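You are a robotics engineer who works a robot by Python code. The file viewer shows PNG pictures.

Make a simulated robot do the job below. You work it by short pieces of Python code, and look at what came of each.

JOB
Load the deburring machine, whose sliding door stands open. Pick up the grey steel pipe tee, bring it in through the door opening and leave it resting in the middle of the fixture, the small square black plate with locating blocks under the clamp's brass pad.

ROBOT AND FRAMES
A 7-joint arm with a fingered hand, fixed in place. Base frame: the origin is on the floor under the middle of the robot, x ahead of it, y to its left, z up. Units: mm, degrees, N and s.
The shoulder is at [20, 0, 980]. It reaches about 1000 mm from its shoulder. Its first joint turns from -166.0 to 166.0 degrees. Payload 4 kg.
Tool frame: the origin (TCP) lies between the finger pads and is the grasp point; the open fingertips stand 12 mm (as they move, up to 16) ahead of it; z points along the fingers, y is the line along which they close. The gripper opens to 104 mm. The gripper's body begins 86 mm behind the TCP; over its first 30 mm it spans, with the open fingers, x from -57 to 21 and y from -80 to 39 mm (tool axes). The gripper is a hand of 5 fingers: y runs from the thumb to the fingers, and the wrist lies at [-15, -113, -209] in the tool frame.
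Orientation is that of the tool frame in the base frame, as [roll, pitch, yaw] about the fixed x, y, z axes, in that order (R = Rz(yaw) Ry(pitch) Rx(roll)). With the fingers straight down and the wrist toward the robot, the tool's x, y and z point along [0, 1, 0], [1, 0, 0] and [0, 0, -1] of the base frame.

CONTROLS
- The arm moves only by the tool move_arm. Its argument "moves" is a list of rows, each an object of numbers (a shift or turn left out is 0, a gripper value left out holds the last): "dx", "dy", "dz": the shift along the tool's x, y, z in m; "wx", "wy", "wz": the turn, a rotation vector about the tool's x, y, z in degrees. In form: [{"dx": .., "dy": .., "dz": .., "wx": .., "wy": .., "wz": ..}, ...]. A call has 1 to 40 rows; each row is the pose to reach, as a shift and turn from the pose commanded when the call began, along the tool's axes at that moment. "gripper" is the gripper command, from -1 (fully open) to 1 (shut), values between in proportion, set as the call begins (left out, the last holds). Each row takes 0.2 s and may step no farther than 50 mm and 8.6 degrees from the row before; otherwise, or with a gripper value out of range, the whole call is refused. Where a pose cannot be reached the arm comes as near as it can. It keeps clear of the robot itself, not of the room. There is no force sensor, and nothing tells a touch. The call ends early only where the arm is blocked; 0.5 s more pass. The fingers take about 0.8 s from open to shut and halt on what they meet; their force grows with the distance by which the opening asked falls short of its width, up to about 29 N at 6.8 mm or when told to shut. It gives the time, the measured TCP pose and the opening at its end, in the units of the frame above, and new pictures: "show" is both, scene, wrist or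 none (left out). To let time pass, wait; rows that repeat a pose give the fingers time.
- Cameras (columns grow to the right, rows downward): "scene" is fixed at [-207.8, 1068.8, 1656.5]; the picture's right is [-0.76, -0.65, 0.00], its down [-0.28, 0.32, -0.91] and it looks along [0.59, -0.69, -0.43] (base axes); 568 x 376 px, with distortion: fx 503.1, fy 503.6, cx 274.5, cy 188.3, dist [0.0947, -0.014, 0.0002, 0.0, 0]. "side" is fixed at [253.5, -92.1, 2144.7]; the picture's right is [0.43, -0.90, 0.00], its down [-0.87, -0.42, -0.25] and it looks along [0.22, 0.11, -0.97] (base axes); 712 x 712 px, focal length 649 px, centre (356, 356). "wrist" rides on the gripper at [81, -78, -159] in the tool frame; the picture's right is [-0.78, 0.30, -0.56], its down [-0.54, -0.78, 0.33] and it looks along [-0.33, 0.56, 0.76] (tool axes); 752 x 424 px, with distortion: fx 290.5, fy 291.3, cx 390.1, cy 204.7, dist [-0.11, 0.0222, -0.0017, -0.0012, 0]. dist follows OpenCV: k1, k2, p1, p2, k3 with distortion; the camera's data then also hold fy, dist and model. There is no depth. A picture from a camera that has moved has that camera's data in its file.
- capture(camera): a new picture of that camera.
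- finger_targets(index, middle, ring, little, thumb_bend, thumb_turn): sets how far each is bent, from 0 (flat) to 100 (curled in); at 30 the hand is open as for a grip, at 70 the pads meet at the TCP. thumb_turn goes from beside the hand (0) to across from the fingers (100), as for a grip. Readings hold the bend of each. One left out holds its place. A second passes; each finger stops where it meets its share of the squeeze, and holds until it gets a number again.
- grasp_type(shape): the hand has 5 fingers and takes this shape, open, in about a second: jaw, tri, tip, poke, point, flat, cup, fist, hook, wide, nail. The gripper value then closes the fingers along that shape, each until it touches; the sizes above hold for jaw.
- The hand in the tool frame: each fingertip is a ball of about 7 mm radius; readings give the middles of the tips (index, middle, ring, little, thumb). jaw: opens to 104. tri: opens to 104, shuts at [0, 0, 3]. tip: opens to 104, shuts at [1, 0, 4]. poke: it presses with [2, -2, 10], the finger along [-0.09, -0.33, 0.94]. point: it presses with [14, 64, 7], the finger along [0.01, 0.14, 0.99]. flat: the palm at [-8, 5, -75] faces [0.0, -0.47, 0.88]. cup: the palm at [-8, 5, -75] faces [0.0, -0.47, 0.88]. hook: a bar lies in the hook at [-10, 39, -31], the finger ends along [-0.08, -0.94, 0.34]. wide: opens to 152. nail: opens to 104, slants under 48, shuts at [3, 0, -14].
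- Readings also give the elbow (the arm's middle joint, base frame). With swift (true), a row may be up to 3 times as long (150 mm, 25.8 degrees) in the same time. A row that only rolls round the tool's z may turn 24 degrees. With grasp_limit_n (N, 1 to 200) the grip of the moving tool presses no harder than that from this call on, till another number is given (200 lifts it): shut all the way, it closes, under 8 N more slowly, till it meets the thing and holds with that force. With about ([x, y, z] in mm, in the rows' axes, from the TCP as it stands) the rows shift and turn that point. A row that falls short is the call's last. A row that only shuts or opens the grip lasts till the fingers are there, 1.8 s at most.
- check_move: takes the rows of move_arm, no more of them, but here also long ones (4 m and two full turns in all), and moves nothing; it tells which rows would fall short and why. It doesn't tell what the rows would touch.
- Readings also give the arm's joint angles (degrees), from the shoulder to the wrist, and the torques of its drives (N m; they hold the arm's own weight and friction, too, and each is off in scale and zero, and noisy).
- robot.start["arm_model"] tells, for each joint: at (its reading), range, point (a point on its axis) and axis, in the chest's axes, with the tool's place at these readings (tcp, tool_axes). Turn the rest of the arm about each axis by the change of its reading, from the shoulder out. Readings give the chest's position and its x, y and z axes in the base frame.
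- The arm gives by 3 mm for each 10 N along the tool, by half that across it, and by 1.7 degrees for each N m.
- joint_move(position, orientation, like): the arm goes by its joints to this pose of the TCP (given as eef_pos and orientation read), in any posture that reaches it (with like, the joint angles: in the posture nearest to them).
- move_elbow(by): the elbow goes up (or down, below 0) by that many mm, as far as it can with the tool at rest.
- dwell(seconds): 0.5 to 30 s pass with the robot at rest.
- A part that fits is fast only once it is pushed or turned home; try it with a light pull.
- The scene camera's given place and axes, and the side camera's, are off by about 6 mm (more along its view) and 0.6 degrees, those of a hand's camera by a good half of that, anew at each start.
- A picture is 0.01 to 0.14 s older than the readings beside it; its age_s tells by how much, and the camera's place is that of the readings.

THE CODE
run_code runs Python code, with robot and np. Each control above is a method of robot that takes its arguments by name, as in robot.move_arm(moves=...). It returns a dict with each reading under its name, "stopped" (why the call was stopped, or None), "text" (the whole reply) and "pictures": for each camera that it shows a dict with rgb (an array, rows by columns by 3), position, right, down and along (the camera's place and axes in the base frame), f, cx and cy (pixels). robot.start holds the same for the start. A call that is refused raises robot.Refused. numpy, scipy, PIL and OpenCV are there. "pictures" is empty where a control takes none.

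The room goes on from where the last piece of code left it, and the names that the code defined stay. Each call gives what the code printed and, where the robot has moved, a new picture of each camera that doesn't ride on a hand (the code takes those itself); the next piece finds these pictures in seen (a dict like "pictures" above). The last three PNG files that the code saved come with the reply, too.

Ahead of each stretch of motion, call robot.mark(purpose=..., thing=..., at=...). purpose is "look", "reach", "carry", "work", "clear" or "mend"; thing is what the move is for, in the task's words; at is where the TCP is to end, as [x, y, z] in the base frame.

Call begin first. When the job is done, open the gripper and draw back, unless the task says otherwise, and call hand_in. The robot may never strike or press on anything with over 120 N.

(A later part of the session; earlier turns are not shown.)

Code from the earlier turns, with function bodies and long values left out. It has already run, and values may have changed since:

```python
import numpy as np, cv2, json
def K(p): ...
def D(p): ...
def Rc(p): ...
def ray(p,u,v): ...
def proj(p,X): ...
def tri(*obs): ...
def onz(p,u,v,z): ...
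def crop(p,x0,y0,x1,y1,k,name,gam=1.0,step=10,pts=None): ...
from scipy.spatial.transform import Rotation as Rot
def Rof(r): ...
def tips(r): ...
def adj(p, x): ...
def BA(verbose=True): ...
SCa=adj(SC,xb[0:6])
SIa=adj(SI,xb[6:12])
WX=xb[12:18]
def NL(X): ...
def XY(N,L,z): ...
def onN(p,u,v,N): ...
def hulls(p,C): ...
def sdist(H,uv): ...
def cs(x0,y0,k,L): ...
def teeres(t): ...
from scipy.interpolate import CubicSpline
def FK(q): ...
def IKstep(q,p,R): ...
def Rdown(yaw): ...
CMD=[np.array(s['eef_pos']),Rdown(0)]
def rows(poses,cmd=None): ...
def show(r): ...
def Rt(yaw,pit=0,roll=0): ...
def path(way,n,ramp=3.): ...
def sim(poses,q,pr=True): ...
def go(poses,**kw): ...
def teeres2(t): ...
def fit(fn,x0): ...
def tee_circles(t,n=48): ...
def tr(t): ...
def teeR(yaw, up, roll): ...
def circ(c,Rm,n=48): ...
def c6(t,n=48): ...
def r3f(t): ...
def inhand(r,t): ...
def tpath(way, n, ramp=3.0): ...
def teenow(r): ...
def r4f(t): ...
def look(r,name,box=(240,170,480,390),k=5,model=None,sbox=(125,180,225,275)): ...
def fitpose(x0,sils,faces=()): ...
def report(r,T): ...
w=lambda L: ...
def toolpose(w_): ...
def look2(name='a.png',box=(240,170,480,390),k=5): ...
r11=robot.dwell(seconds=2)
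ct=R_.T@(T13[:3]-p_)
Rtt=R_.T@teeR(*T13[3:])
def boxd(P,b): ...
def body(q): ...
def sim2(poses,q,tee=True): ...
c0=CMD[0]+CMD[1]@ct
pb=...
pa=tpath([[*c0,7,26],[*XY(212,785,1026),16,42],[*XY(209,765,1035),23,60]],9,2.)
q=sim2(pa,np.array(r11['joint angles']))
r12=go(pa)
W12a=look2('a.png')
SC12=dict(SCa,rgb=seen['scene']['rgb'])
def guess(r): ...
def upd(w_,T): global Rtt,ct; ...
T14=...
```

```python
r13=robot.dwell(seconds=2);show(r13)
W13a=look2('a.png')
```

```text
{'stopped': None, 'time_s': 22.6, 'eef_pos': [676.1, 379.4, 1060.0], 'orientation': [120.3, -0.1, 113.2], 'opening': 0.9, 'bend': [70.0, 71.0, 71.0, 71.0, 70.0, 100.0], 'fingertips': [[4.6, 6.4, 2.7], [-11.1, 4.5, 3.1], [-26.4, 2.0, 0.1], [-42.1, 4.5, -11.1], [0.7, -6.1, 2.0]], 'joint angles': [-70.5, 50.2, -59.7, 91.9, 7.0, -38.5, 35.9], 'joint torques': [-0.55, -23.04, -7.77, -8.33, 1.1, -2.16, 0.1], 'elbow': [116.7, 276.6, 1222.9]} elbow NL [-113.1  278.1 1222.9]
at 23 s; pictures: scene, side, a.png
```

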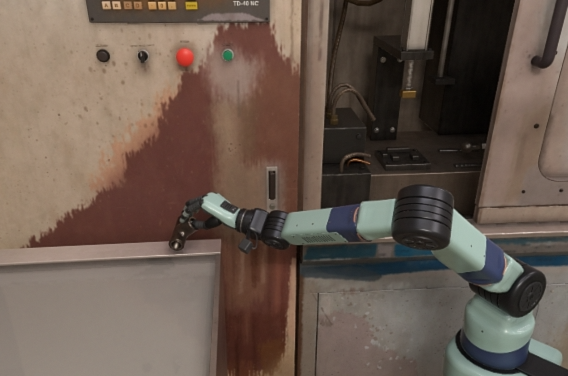

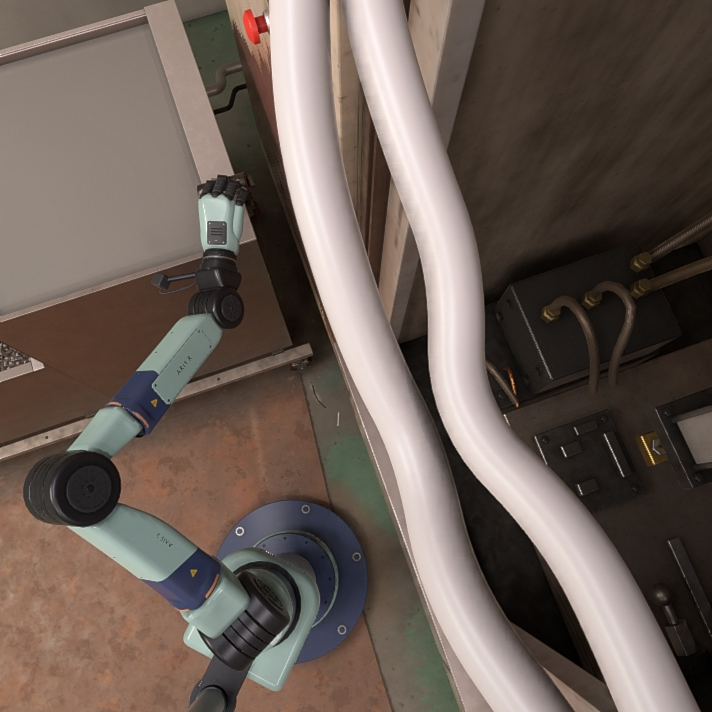

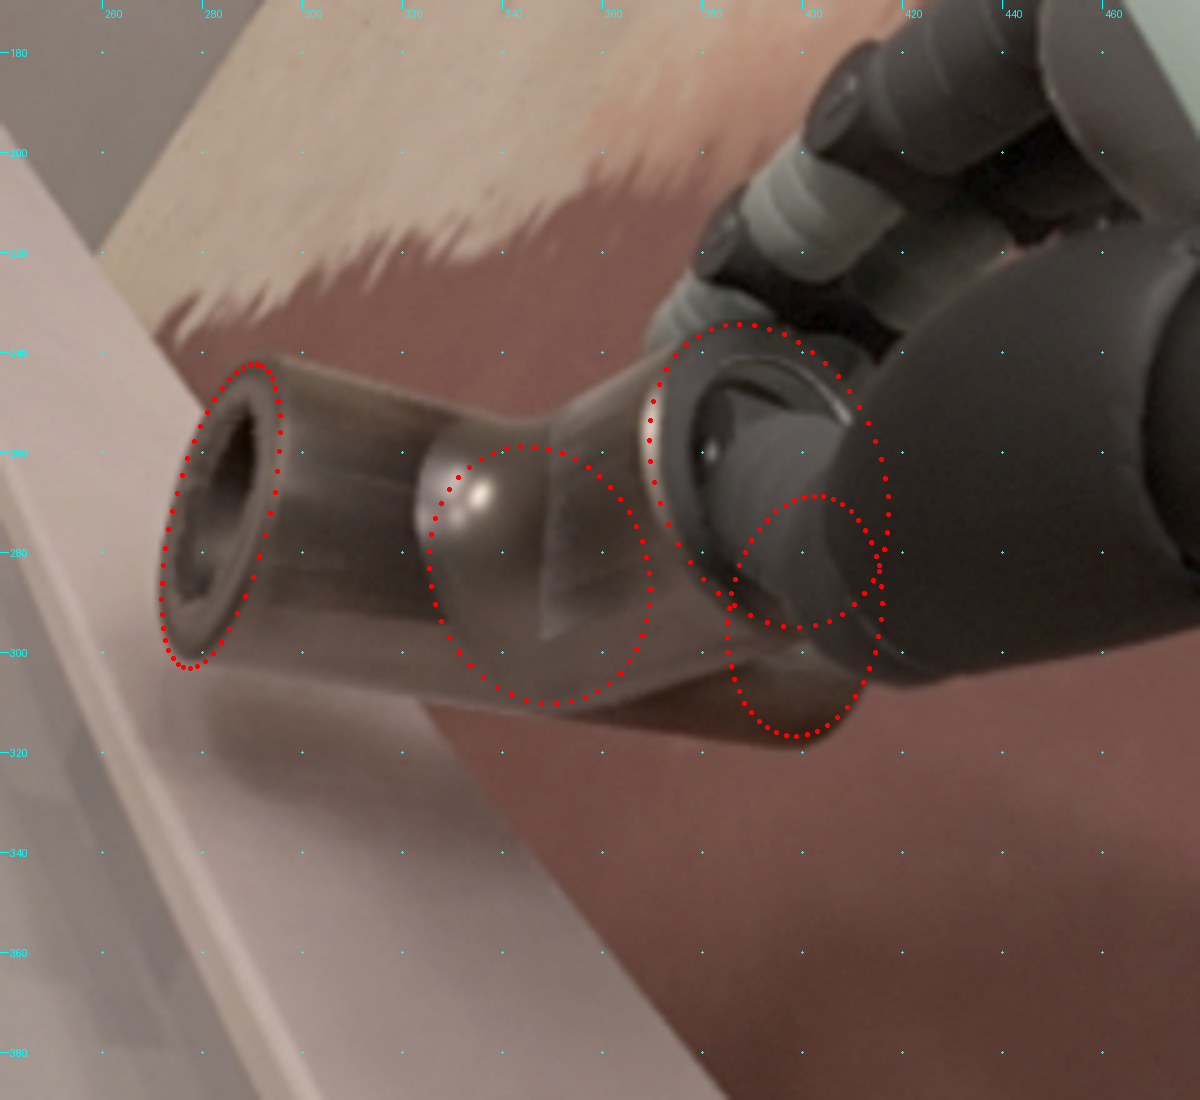

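```python
def pose_for(T): 
    R=teeR(*T[3:6])@Rtt.T;return np.array(T[:3])-R@ct,R
def teecmd():
    Rm=CMD[1]@Rtt;e=Rot.from_matrix(Rm).as_euler('ZXY',degrees=True);return np.r_[CMD[0]+CMD[1]@ct,e[0],e[2],e[1]]
def teepath(way,n,ramp=3.):
    way=np.array(way,float);d=np.r_[0,np.cumsum(np.linalg.norm(np.diff(way[:,:3],axis=0),axis=1))]
    cs_=CubicSpline(d,way,bc_type='natural')
    k=np.arange(n)+.5;v=np.minimum(1,np.minimum(k,n-k)/ramp);u=np.cumsum(v)/v.sum()
    return [pose_for(w_) for w_ in cs_(u*d[-1])]
t0=teecmd();print(t0.round(1),NL(t0[:3]))
way=[t0,[*XY(210,705,1080),28,27,-10],[*XY(215,585,1120),11,17,-7],[*XY(252,440,1130),-13,15,-4],[*XY(335,298,1130),-33,15,-2],[*XY(450,160,1125),-44,16,0],[*XY(565,75,1115),-46,20,0],[*XY(650,60,1100),-45,23,0]]
pb=teepath(way,29,3.5)
q=sim2(pb,np.array(r13['joint angles']))
def steps(poses):
    pr=[tuple(CMD)]+list(poses);print('max step',max(np.linalg.norm(b[0]-a[0]) for a,b in zip(pr,pr[1:])).round(1),max(np.degrees(Rot.from_matrix(a[1].T@b[1]).magnitude()) for a,b in zip(pr,pr[1:])).round(1))
steps(pb);print(robot.check_move(moves=rows(pb))['text'])
```

```text
[ 691.1  388.8 1030.1   36.7   39.8  -12.8] [ 213.7  763.6 1030.1]
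[ 213.  760. 1034.] [-71.  50. -60.  93.   9. -39.  35.] elb [-116.  276. 1224.] wr [ 133.  518. 1068.] tank 62 tee tank 16
[ 212.  748. 1045.] [-73.  50. -62.  95.  13. -42.  34.] elb [-125.  270. 1225.] wr [ 127.  507. 1067.] tank 70 tee tank 27
[ 211.  729. 1062.] [-77.  50. -64.  99.  19. -45.  32.] elb [-138.  260. 1228.] wr [ 117.  489. 1066.] cab 77 tee tank 45
[ 210.  700. 1083.] [-82.  49. -67. 104.  26. -49.  29.] elb [-157.  244. 1231.] wr [ 103.  467. 1064.] cab 82 tee tank 67
[ 210.  668. 1099.] [-86.  48. -70. 109.  34. -52.  26.] elb [-174.  227. 1234.] wr [  87.  444. 1063.] cab 87 tee cab 70
[ 211.  633. 1110.] [-91.  48. -73. 113.  41. -54.  22.] elb [-190.  208. 1236.] wr [  72.  421. 1062.] cab 90 tee cab 69
[ 214.  597. 1118.] [-96.  47. -76. 117.  48. -55.  17.] elb [-205.  189. 1238.] wr [  57.  400. 1062.] cab 93 tee cab 67
[ 218.  560. 1123.] [-101.   47.  -79.  121.   55.  -56.   12.] elb [-218.  170. 1238.] wr [  44.  381. 1062.] cab 94 tee cab 64
[ 225.  525. 1127.] [-105.   48.  -82.  123.   62.  -56.    6.] elb [-230.  153. 1237.] wr [  34.  365. 1063.] cab 93 tee cab 59
[ 234.  490. 1129.] [-108.   48.  -84.  126.   69.  -57.    1.] elb [-238.  140. 1236.] wr [  27.  351. 1064.] cab 91 tee cab 52
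[ 246.  455. 1130.] [-110.   48.  -86.  128.   75.  -58.   -4.] elb [-243.  131. 1236.] wr [  26.  339. 1064.] cab 90 tee cab 47
[ 260.  422. 1130.] [-111.   48.  -88.  129.   79.  -59.   -8.] elb [-244.  127. 1236.] wr [  29.  328. 1065.] mast 96 tee cab 64
[ 276.  389. 1131.] [-111.   48.  -89.  131.   81.  -60.  -10.] elb [-243.  127. 1237.] wr [  38.  316. 1066.] mast 96 tee cab 57
[ 295.  358. 1131.] [-110.   47.  -91.  133.   82.  -61.  -11.] elb [-240.  131. 1238.] wr [  51.  304. 1066.] mast 98 tee cab 50
[ 315.  327. 1130.] [-108.   47.  -92.  134.   82.  -61.  -10.] elb [-234.  139. 1240.] wr [  68.  291. 1066.] mast 102 tee cab 69
[ 335.  297. 1130.] [-105.   46.  -93.  136.   81.  -61.   -9.] elb [-225.  151. 1243.] wr [  87.  277. 1066.] mast 108 tee jamb 62
[ 357.  268. 1129.] [-101.   46.  -94.  137.   79.  -61.   -6.] elb [-213.  165. 1246.] wr [ 108.  262. 1066.] mast 115 tee jamb 66
[ 379.  240. 1128.] [-97.  45. -95. 138.  75. -61.  -3.] elb [-196.  181. 1250.] wr [ 130.  246. 1065.] mast 123 tee jamb 88
[ 402.  212. 1127.] [-91.  44. -95. 139.  71. -60.   1.] elb [-174.  197. 1256.] wr [ 153.  228. 1065.] mast 132 tee jamb 116
[ 427.  185. 1126.] [-84.  42. -95. 139.  66. -60.   5.] elb [-147.  211. 1263.] wr [ 178.  209. 1065.] sill 132 tee hoses 123
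[ 452.  158. 1125.] [-77.  40. -94. 138.  60. -60.  10.] elb [-115.  222. 1272.] wr [ 203.  188. 1066.] sill 121 tee hoses 98
[ 478.  132. 1123.] [-69.  38. -93. 137.  53. -60.  14.] elb [ -80.  228. 1281.] wr [ 229.  166. 1068.] sill 106 tee hoses 72
[ 507.  108. 1122.] [-60.  36. -90. 135.  47. -60.  17.] elb [ -43.  230. 1289.] wr [ 257.  145. 1071.] sill 95 tee hoses 49
[ 537.   88. 1119.] [-50.  35. -86. 132.  42. -59.  20.] elb [  -6.  230. 1293.] wr [ 286.  126. 1073.] sill 87 tee hoses 42
[ 569.   74. 1114.] [-41.  35. -81. 128.  38. -58.  23.] elb [  31.  232. 1292.] wr [ 318.  112. 1074.] sill 84 tee hoses 51
[ 604.   65. 1109.] [-32.  37. -77. 123.  35. -56.  26.] elb [  65.  237. 1285.] wr [ 351.  102. 1074.] plate 83 tee plate 51
[ 629.   62. 1104.] [-27.  39. -74. 120.  34. -54.  28.] elb [  89.  240. 1277.] wr [ 376.   97. 1073.] pad 74 tee plate 47
[ 645.   60. 1101.] [-24.  40. -72. 117.  33. -53.  29.] elb [ 103.  242. 1272.] wr [ 391.   95. 1072.] pad 63 tee plate 44
[ 650.   60. 1100.] [-23.  40. -72. 116.  33. -53.  29.] elb [ 108.  242. 1270.] wr [ 396.   94. 1072.] pad 60 tee plate 43
max step 37.2 6.3
every row is in reach
fingertips at the last pose, as now bent (base frame): [[487.0, -407.0, 1132.0], [474.0, -415.0, 1125.0], [460.0, -421.0, 1120.0], [440.0, -421.0, 1121.0], [483.0, -404.0, 1119.0]]
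at 23 s; pictures: scene, side
```

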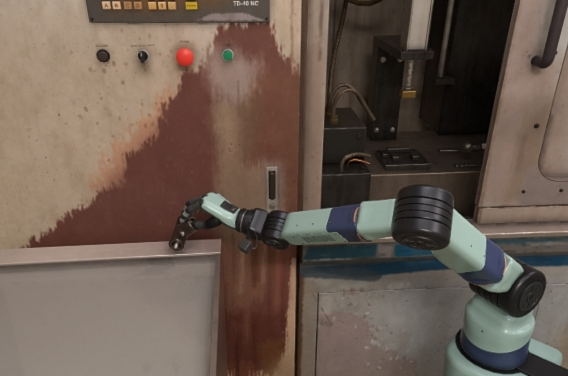

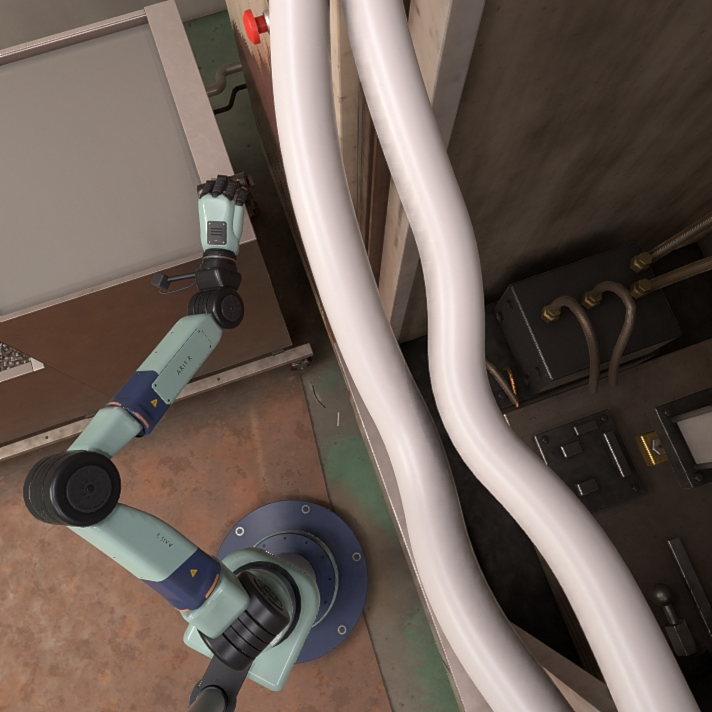

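```python
way=[t0,[*XY(209,705,1080),28,27,-10],[*XY(212,585,1120),11,17,-7],[*XY(246,440,1130),-13,15,-4],[*XY(331,294,1130),-33,15,-2],[*XY(448,157,1125),-44,16,0],[*XY(565,73,1116),-46,20,0],[*XY(648,60,1100),-45,23,0]]
pb=teepath(way,29,3.5);steps(pb)
robot.mark(purpose='carry',thing='grey steel pipe tee, to the fixture',at=[round(float(v)) for v in pose_for([*XY(666,62,1057),-45,23,0])[0]])
r14=go(pb)
W14a=look2('a.png',box=(120,150,480,424),k=4)
SC14=dict(SCa,rgb=robot.capture(camera='scene')['pictures']['scene']['rgb']);SI14=dict(SIa,rgb=robot.capture(camera='side')['pictures']['side']['rgb'])
crop(SC14,350,85,470,200,10,'b.png',0.55,pts=proj(SCa,np.vstack(teenow(r14))[::3]))
crop(SI14,510,390,680,530,8,'c.png',0.55,pts=proj(SIa,np.vstack(teenow(r14))[::3]))
```

```text
max step 37.3 6.4
{'stopped': None, 'time_s': 28.9, 'eef_pos': [479.4, -402.9, 1123.8], 'orientation': [106.4, -16.0, 35.2], 'opening': 1.4, 'bend': [71.0, 71.0, 71.0, 71.0, 70.0, 100.0], 'fingertips': [[4.6, 6.4, 2.7], [-10.3, 5.1, 3.5], [-26.4, 2.0, 0.1], [-42.1, 4.5, -11.1], [0.9, -6.1, 1.4]], 'joint angles': [-22.5, 39.6, -71.0, 116.6, 32.4, -53.0, 28.7], 'joint torques': [-1.1, -14.06, -6.99, -8.15, 0.6, -2.39, 0.17], 'elbow': [245.9, 92.3, 1273.1]} elbow NL [ 108.6  239.1 1273.1]
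err [-0.1 -0.8 -1.3] [0.25 0.1  0.14]
at 29 s; pictures: scene, side, a.png, b.png, c.png
```

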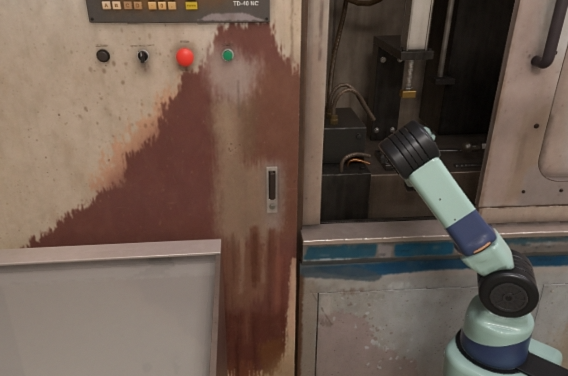

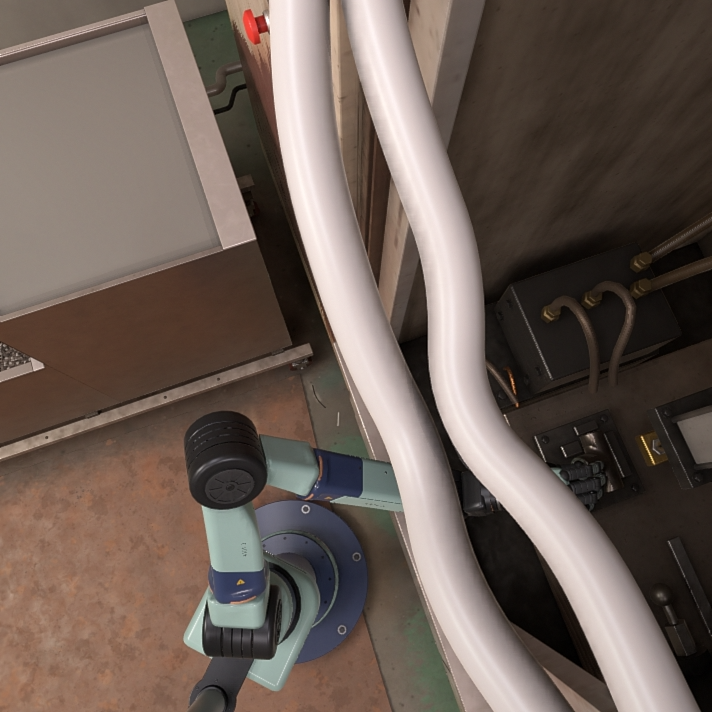

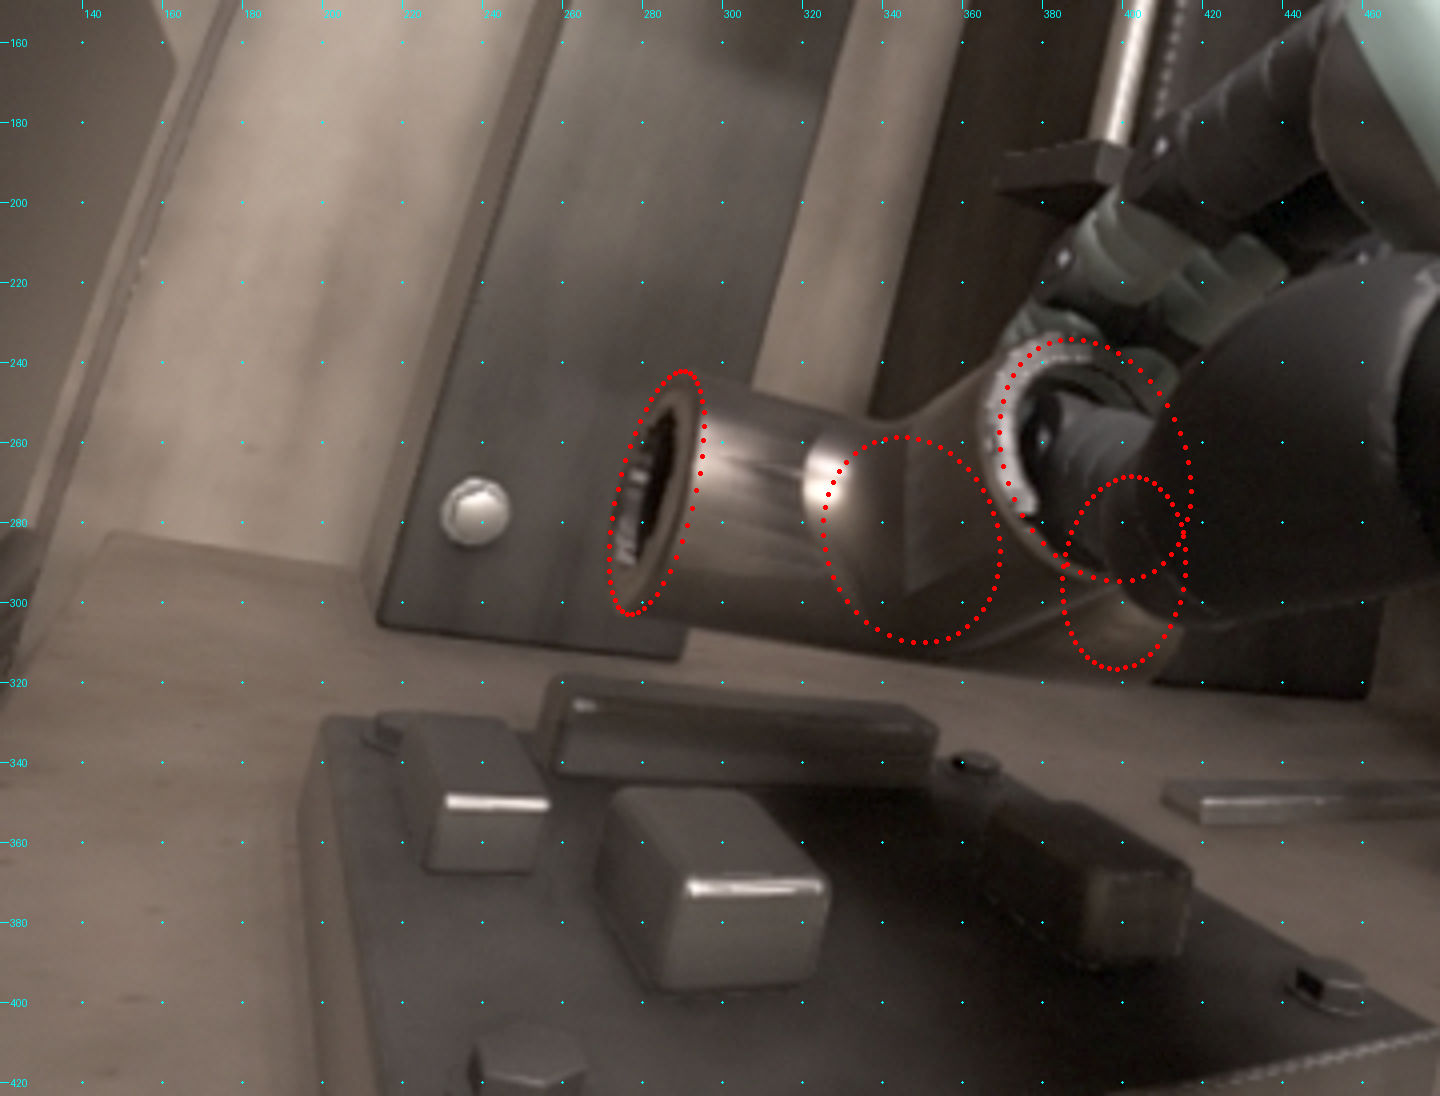

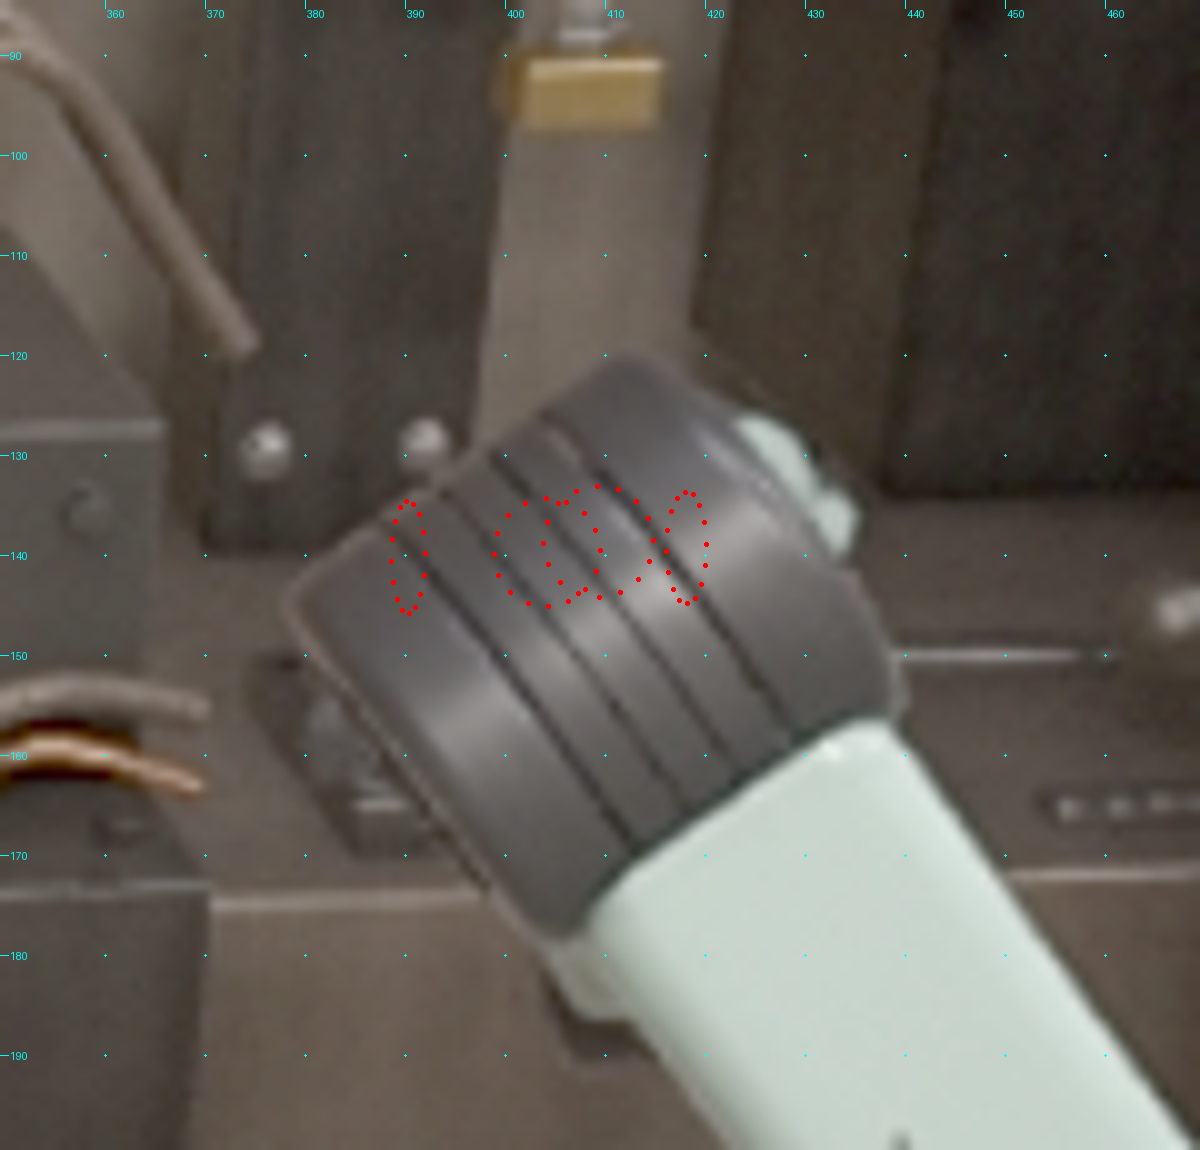

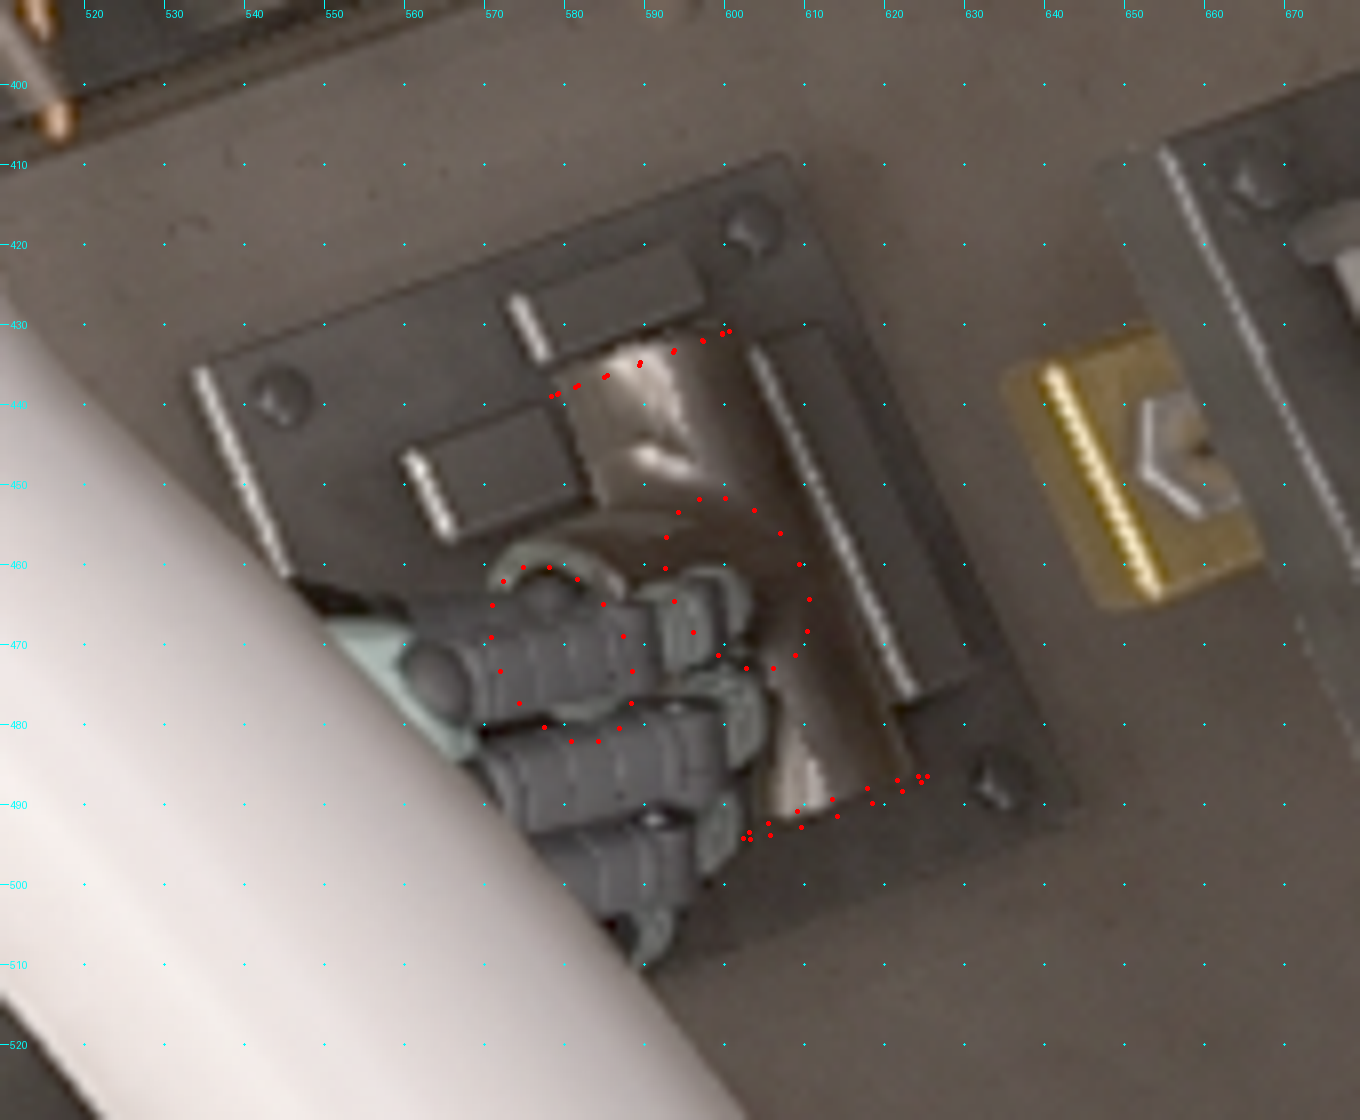

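```python
w4=lambda L:cs(120,150,4,L)
FX={'stopFL':((574,426.5),(447,801),(382.3,154)),'stopFR':((577.5,434.5),(549,804),(387,154)),'Ll':((561,446),(688,887),(392.5,156.8)),'Lr':((565.5,457),(823,886),(398.5,156.7)),
'Rl':((577.5,484),(1092,878),(412.3,156)),'Rr':((581.5,494.5),(1188,872),(418.5,156)),'Bl':((604,433),(575,705),(387,148.5)),'Br':((623.3,476.7),(935,730),(409.5,147.8)),'bFL':((544.7,439),(528,1055),(387.5,162.5)),'bBR':((635,487),(975,761),(413.5,149.5))}
for k,(a,b,c) in FX.items():
    X,e=tri((SIa,*a),(W14a,*w4([b])[0]));X2,e2=tri((SIa,*a),(SCa,*c));print(k,NL(X),e,NL(X2),e2)
si=lambda L:cs(510,390,8,L)
T15=fitpose(guess(r14),[(W14a,w4([(690,370),(780,395),(860,414),(635,615),(610,550),(622,470),(655,395),(720,628),(860,647),(1030,672),(1110,683),(930,400),(1000,352)]),1),
 (SIa,si([(555,378),(610,350),(700,325),(575,440),(598,495),(775,822),(840,803),(912,772),(530,537),(600,516)]),1)],
 [(W14a,3,w4([(981,420),(998,362),(1055,331),(990,490),(1030,545)])),(W14a,0,w4([(705,420),(698,510),(668,585),(610,550),(622,470),(655,395)]))])
print('guess',guess(r14).round(1));upd(W14a,T15);report(r14,T15)
def boxpts(b):
    n0,n1,l0,l1,z0,z1=b;P_=[]
    for t in np.linspace(0,1,10):
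        for z in (z0,z1):P_+=[XY(n0+(n1-n0)*t,l0,z),XY(n0+(n1-n0)*t,l1,z),XY(n0,l0+(l1-l0)*t,z),XY(n1,l0+(l1-l0)*t,z)]
    return np.array(P_)
BL=[(612,643,85,105,1038.5,1054.5),(612,643,19.5,39,1038.5,1054.5),(689.5,705,23,101,1038.5,1054.5),(646,684,112.5,128,1038.5,1054.5)]
crop(W14a,180,210,480,424,5,'a.png',0.6,step=20,pts=proj(W14a,np.vstack([boxpts(b) for b in BL]+c6(T15))))
```

```text
stopFL [ 647.4  126.3 1050.8] [1.5, 1.5] [ 648.1  128.2 1051. ] [0.5, 0.5]
stopFR [ 647.3  112.1 1051.2] [1.3, 1.3] [ 647.9  113.1 1050.6] [0.3, 0.3]
Ll [ 611.9  103.7 1054.4] [1.3, 1.3] [ 612.7  104.7 1053.9] [0.0, 0.0]
Lr [ 611.8   84.9 1054.3] [0.8, 0.8] [ 612.4   85.2 1053.6] [0.3, 0.3]
Rl [ 612.9   37.9 1053.8] [0.5, 0.5] [ 613.4   38.5 1053.8] [0.3, 0.3]
Rr [ 611.4   19.9 1055. ] [1.0, 1.0] [ 612.3   19.6 1053.8] [0.9, 0.9]
Bl [ 689.5   99.5 1054.1] [1.5, 1.5] [ 690.1  101.  1054.1] [0.2, 0.2]
Br [ 689.    23.1 1054.7] [1.1, 1.1] [ 689.9   23.7 1053.9] [0.3, 0.3]
bFL [ 594.   124.  1044.6] [0.9, 0.9] [ 595.6  124.9 1041.3] [0.1, 0.1]
bBR [ 704.6    0.3 1043.9] [1.2, 1.2] [ 707.2    1.5 1040.3] [0.7, 0.7]
[ 501.1 -415.7 1096.6  -48.    24.7    0.4] [ 648.2   60.4 1096.6] rms 1.43
guess [ 500.6 -416.4 1098.6  -44.9   23.2    0.1]
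ct [  2.1 -20.1  28.9]
[[-0.01  0.96  0.29]
 [-0.16 -0.29  0.94]
 [ 0.99 -0.04  0.16]]
tips in tee frame (f,l,u)
[[-31.6  -4.9  22.5]
 [-30.5 -18.8  17. ]
 [-33.2 -33.2   8.9]
 [-44.5 -48.5   4.9]
 [-30.8  -4.8   9.4]]
tee in tool [  2.4 -21.3  30.2]
[[-0.01  0.96  0.29]
 [-0.16 -0.29  0.94]
 [ 0.99 -0.04  0.16]]
com [ 641.    60.7 1100. ] ends [ 650.6  106.9 1096.9] [ 645.8   13.8 1096.3] mouth [ 603.1   62.6 1117.4]
at 29 s; pictures: a.png
```

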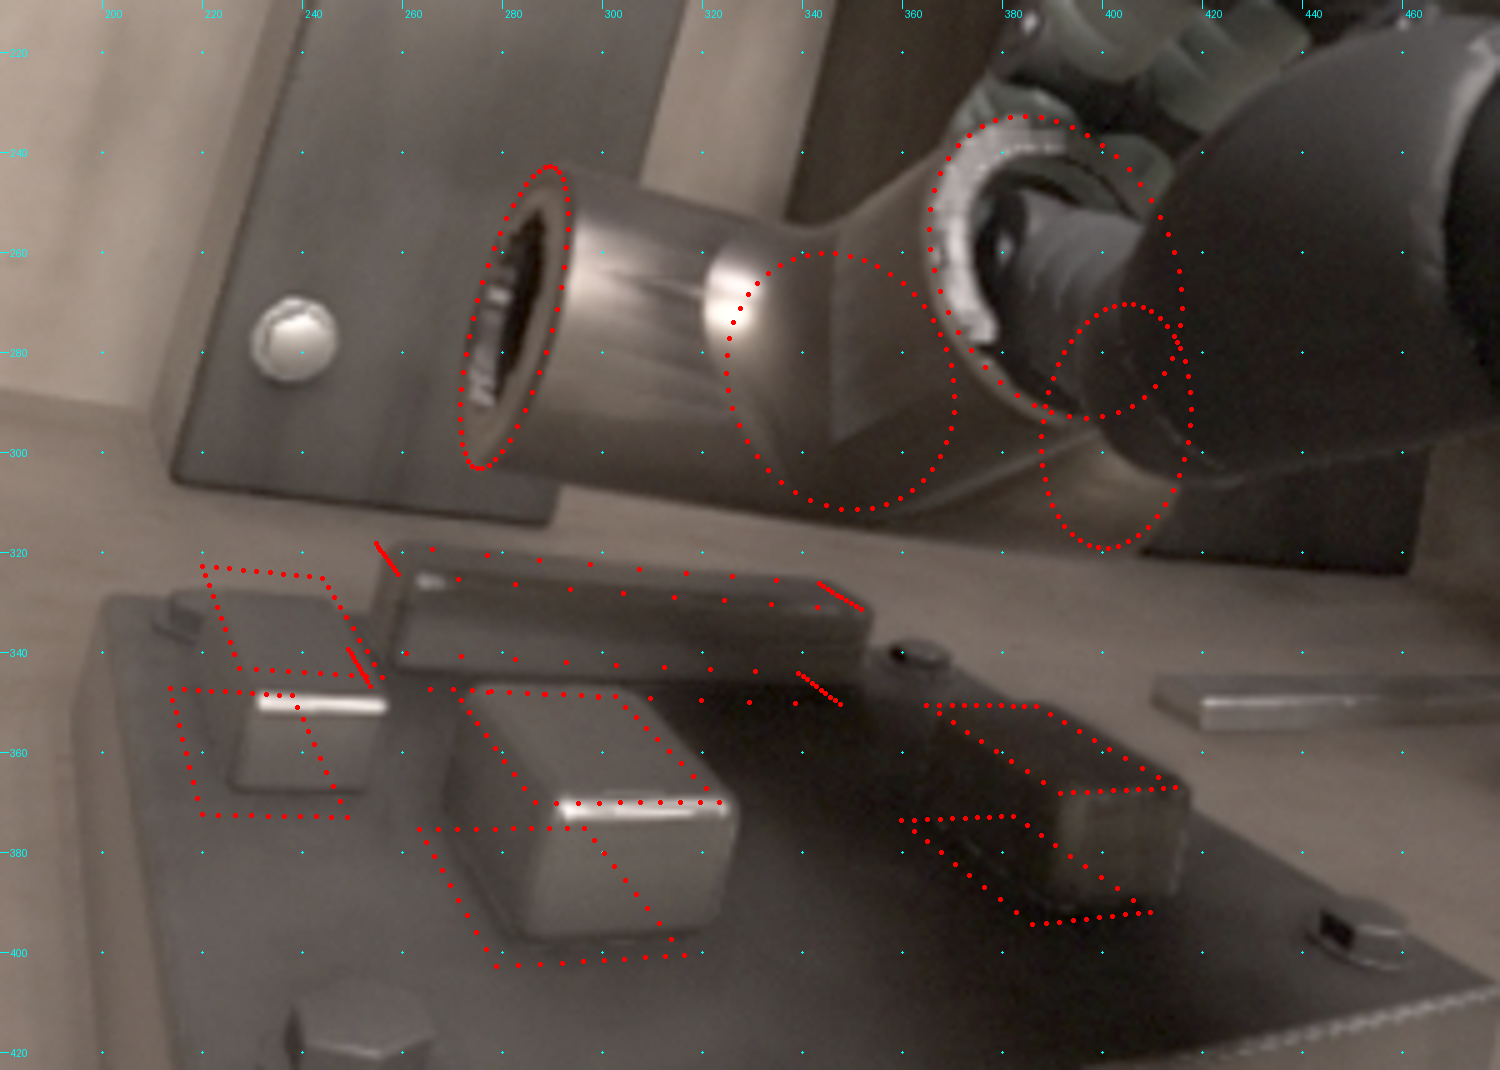

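```python
t0=teecmd();print(t0.round(1),NL(t0[:3]))
way=[t0,[*XY(663,60.5,1086),-46.5,24,0.2],[*XY(667.5,60.5,1072),-45.8,23.5,0.2],[*XY(668,60.5,1059),-45.7,23,0.2]]
pc=teepath(way,8,3.);steps(pc);sim2(pc,np.array(r14['joint angles']))
r15=go(pc)
def fixview(r,T=None):
    w_=adj(robot.capture(camera='wrist')['pictures']['wrist'],WX);si_=dict(SIa,rgb=robot.capture(camera='side')['pictures']['side']['rgb'])
    C=teenow(r) if T is None else c6(T)
    crop(w_,200,180,480,400,5,'a.png',0.6,step=20,pts=proj(w_,np.vstack(C+[tips(r)])))
    crop(si_,520,395,660,525,9,'b.png',0.55,pts=proj(SIa,np.vstack(C)[::3]))
    return w_,si_
W15a,SI15=fixview(r15);print(NL(guess(r15)[:3]),guess(r15).round(1))
```

```text
[ 500.  -414.8 1099.3  -48.    24.7    0.3] [ 646.9   60.3 1099.3]
max step 9.9 0.7
[ 648.   60. 1098.] [-22.  40. -71. 116.  33. -53.  29.] elb [ 108.  239. 1273.] wr [ 396.   94. 1071.] pad 61 tee plate 41
[ 653.   60. 1096.] [-21.  41. -70. 116.  32. -54.  30.] elb [ 114.  240. 1270.] wr [ 400.   92. 1068.] plate 59 tee plate 38
[ 659.   60. 1091.] [-19.  42. -69. 115.  32. -54.  31.] elb [ 124.  242. 1265.] wr [ 406.   90. 1061.] bed 51 tee plate 33
[ 665.   60. 1083.] [-18.  43. -68. 115.  31. -56.  33.] elb [ 134.  245. 1258.] wr [ 412.   87. 1052.] bed 41 tee plate 26
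[ 667.   60. 1074.] [-16.  45. -66. 115.  31. -57.  34.] elb [ 143.  248. 1252.] wr [ 414.   85. 1041.] bed 31 tee plate 16
[ 668.   60. 1066.] [-15.  46. -65. 115.  32. -58.  35.] elb [ 149.  251. 1246.] wr [ 415.   84. 1032.] bed 23 tee plate 8
[ 668.   60. 1061.] [-15.  47. -65. 115.  32. -59.  36.] elb [ 152.  253. 1242.] wr [ 415.   84. 1026.] bed 19 tee plate 3
[ 668.   60. 1059.] [-15.  47. -65. 115.  32. -59.  36.] elb [ 153.  254. 1241.] wr [ 415.   84. 1024.] bed 17 tee plate 2
{'stopped': None, 'time_s': 30.8, 'eef_pos': [493.6, -416.8, 1086.1], 'orientation': [103.9, -15.8, 37.9], 'opening': 1.2, 'bend': [71.0, 71.0, 71.0, 71.0, 70.0, 100.0], 'fingertips': [[4.6, 6.4, 2.7], [-10.3, 5.1, 3.5], [-26.4, 2.0, 0.1], [-42.1, 4.5, -11.1], [0.9, -5.5, 2.5]], 'joint angles': [-15.2, 46.7, -65.0, 114.9, 32.6, -59.5, 35.5], 'joint torques': [0.48, -14.42, -5.55, -4.48, 0.47, -0.38, 0.0], 'elbow': [290.5, 73.0, 1242.6]} elbow NL [ 153.8  257.  1242.6]
err [0.  0.4 2. ] [-0.54 -0.09 -0.13]
[ 668.    60.6 1061.2] [ 515.2 -429.5 1061.2  -45.8   22.5   -0.1]
at 31 s; pictures: scene, side, a.png, b.png
```

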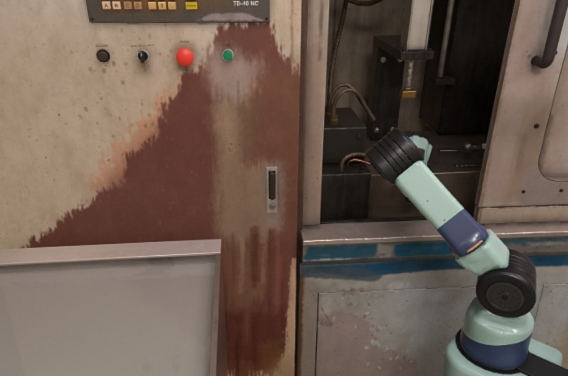

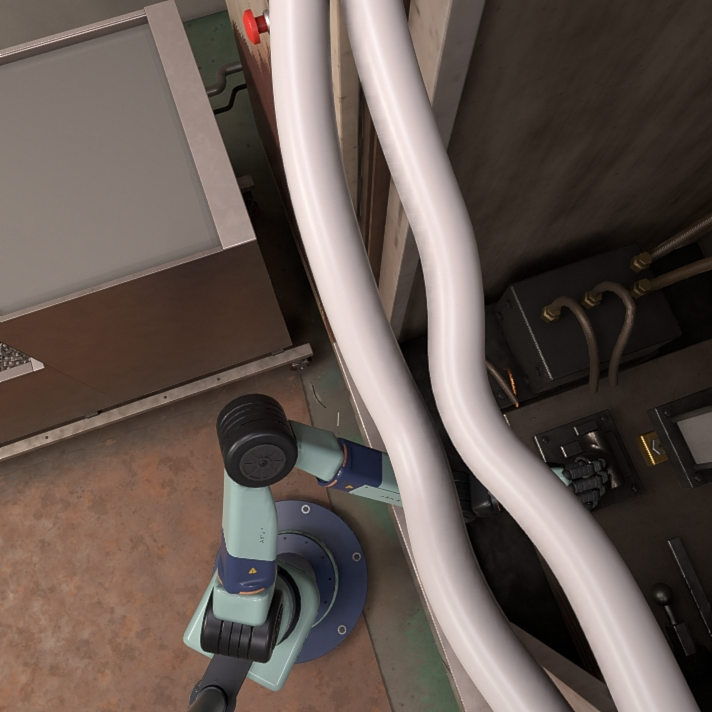

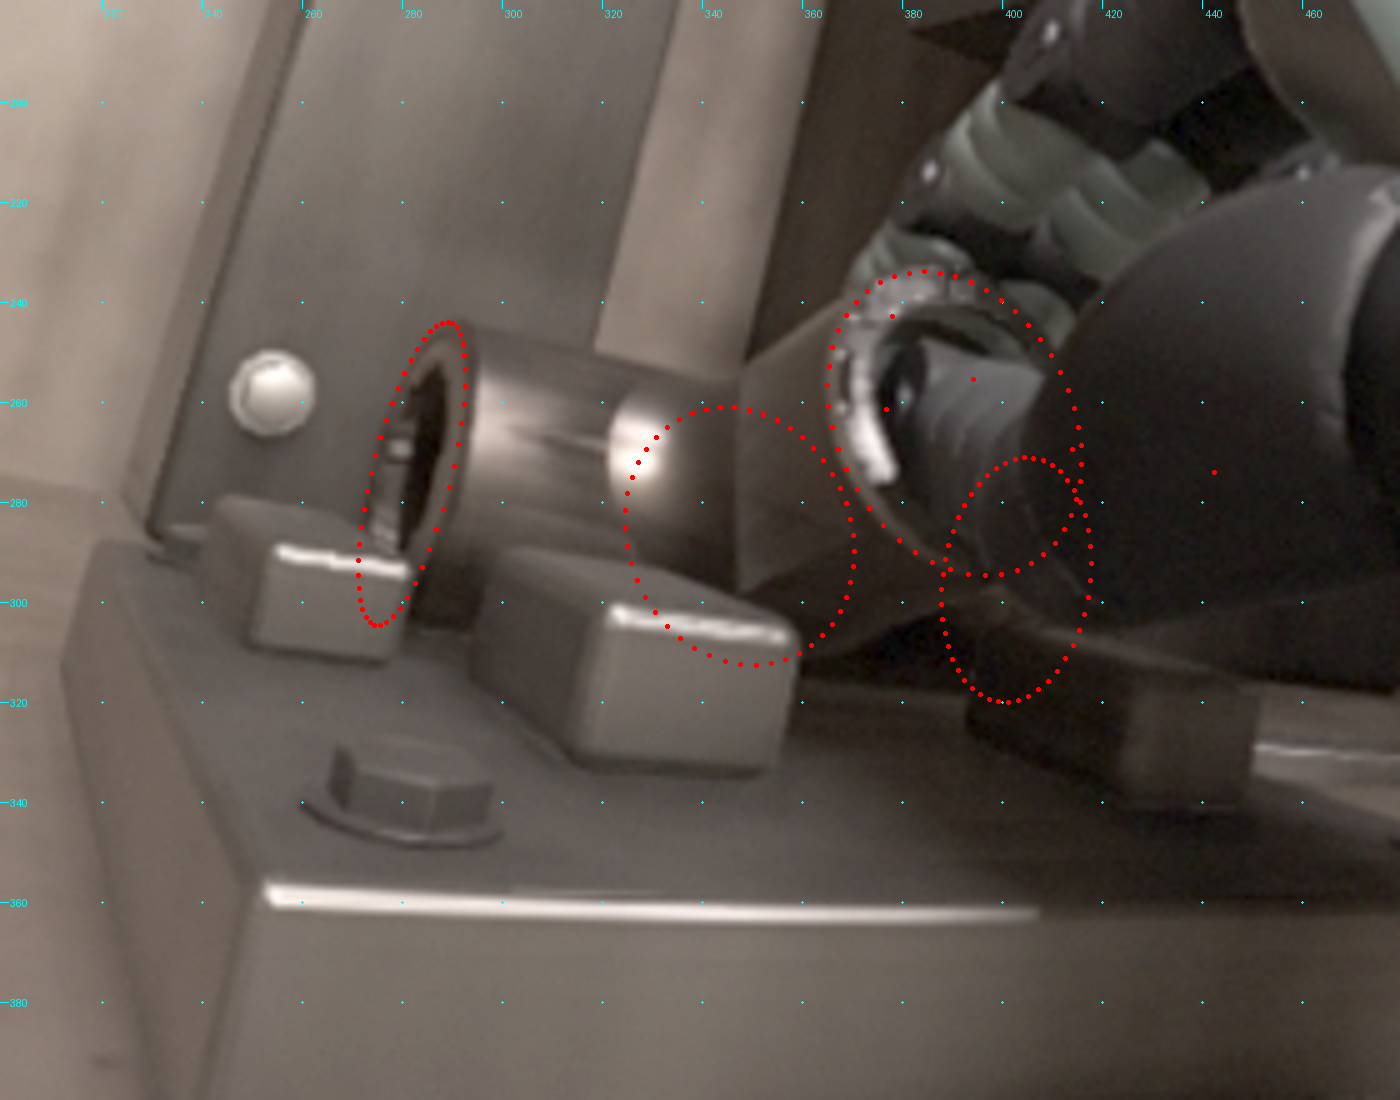

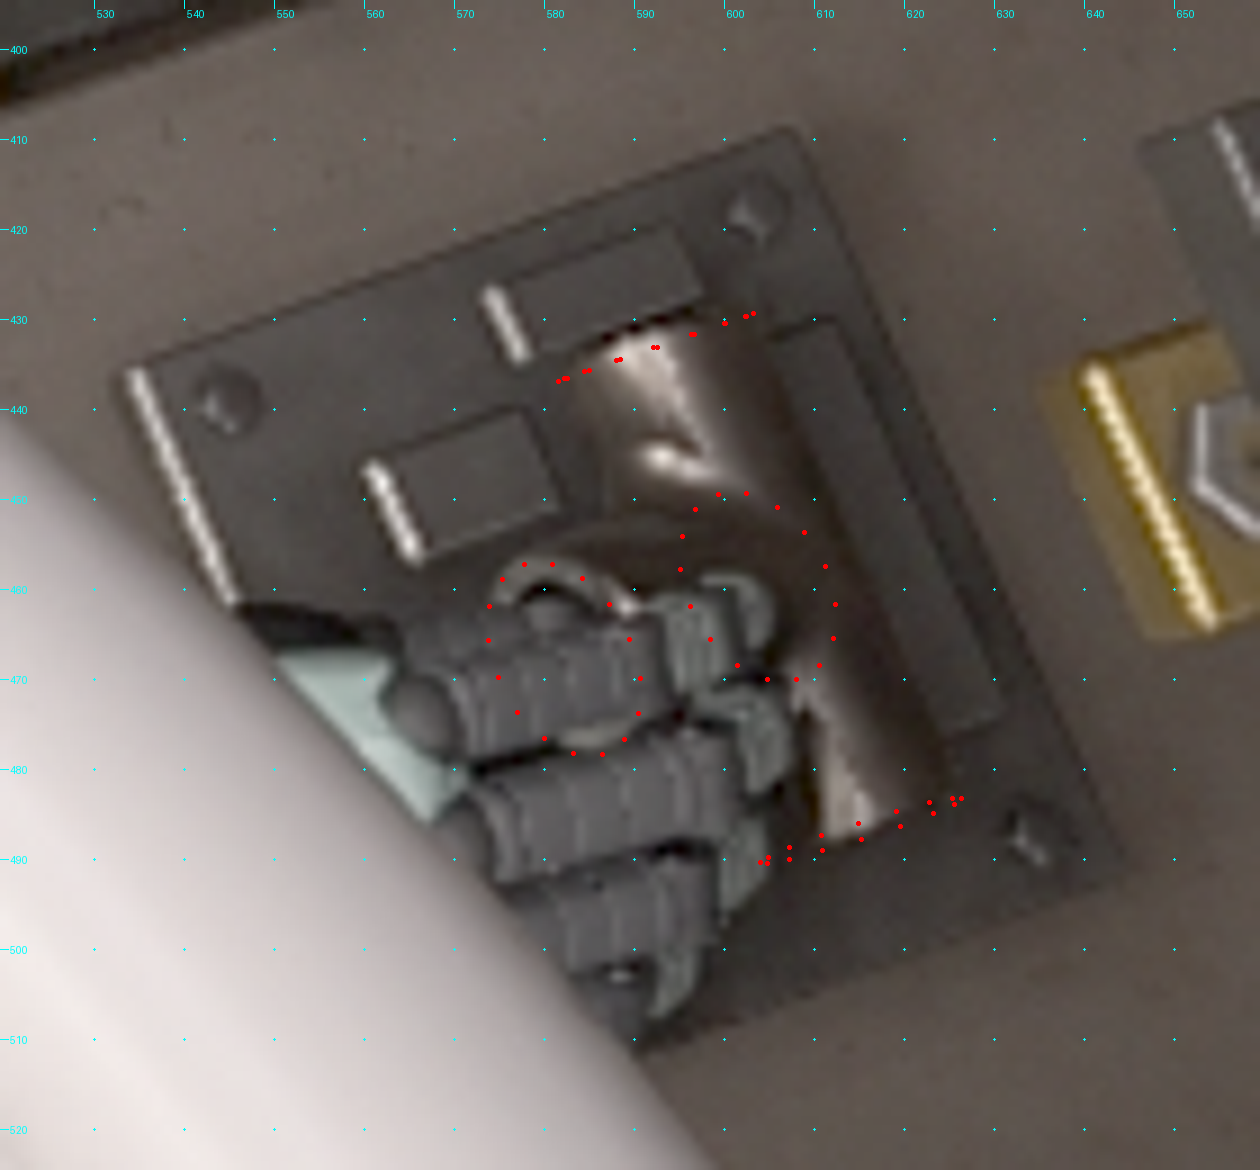

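```python
for wd in (28,32,36): print(wd,NL(CMD[0]+CMD[1]@np.array([0.4,-8.5-wd/2,3.5])))
robot.mark(purpose='clear',thing='grey steel pipe tee',at=[round(float(v)) for v in XY(330,110,1150)])
r16=go([(CMD[0],CMD[1])],gripper=1-2*32/104)
TF=np.r_[XY(664,61,1059),-45,0,0]
W16a,SI16=fixview(r16,TF);print(NL(tips(r16)))
```

```text
28 [ 642.6   60.9 1062.4]
32 [ 642.2   61.5 1060.5]
36 [ 641.8   62.1 1058.7]
{'stopped': None, 'time_s': 32.4, 'eef_pos': [492.4, -418.3, 1084.8], 'orientation': [104.4, -15.8, 37.9], 'opening': 34.7, 'bend': [58.0, 58.0, 58.0, 58.0, 55.0, 100.0], 'fingertips': [[6.2, 22.3, 3.9], [-10.9, 23.0, 4.2], [-28.2, 22.8, 0.2], [-41.0, 24.8, -11.7], [-1.2, -27.1, 2.4]], 'joint angles': [-14.9, 46.7, -65.0, 114.6, 32.0, -59.0, 35.7], 'joint torques': [-1.68, -14.28, -4.01, -4.34, 0.01, -0.81, 0.04], 'elbow': [291.1, 70.6, 1240.1]} elbow NL [ 155.9  255.8 1240.1]
err [-1.2 -1.1  0.7] [-0.16  0.2   0.01]
[[ 653.3   51.6 1106.3]
 [ 651.7   35.  1102.3]
 [ 645.7   18.8 1098.3]
 [ 633.1    6.6 1099.5]
 [ 640.3   59.  1058.6]]
at 32 s; pictures: scene, side, a.png, b.png
```

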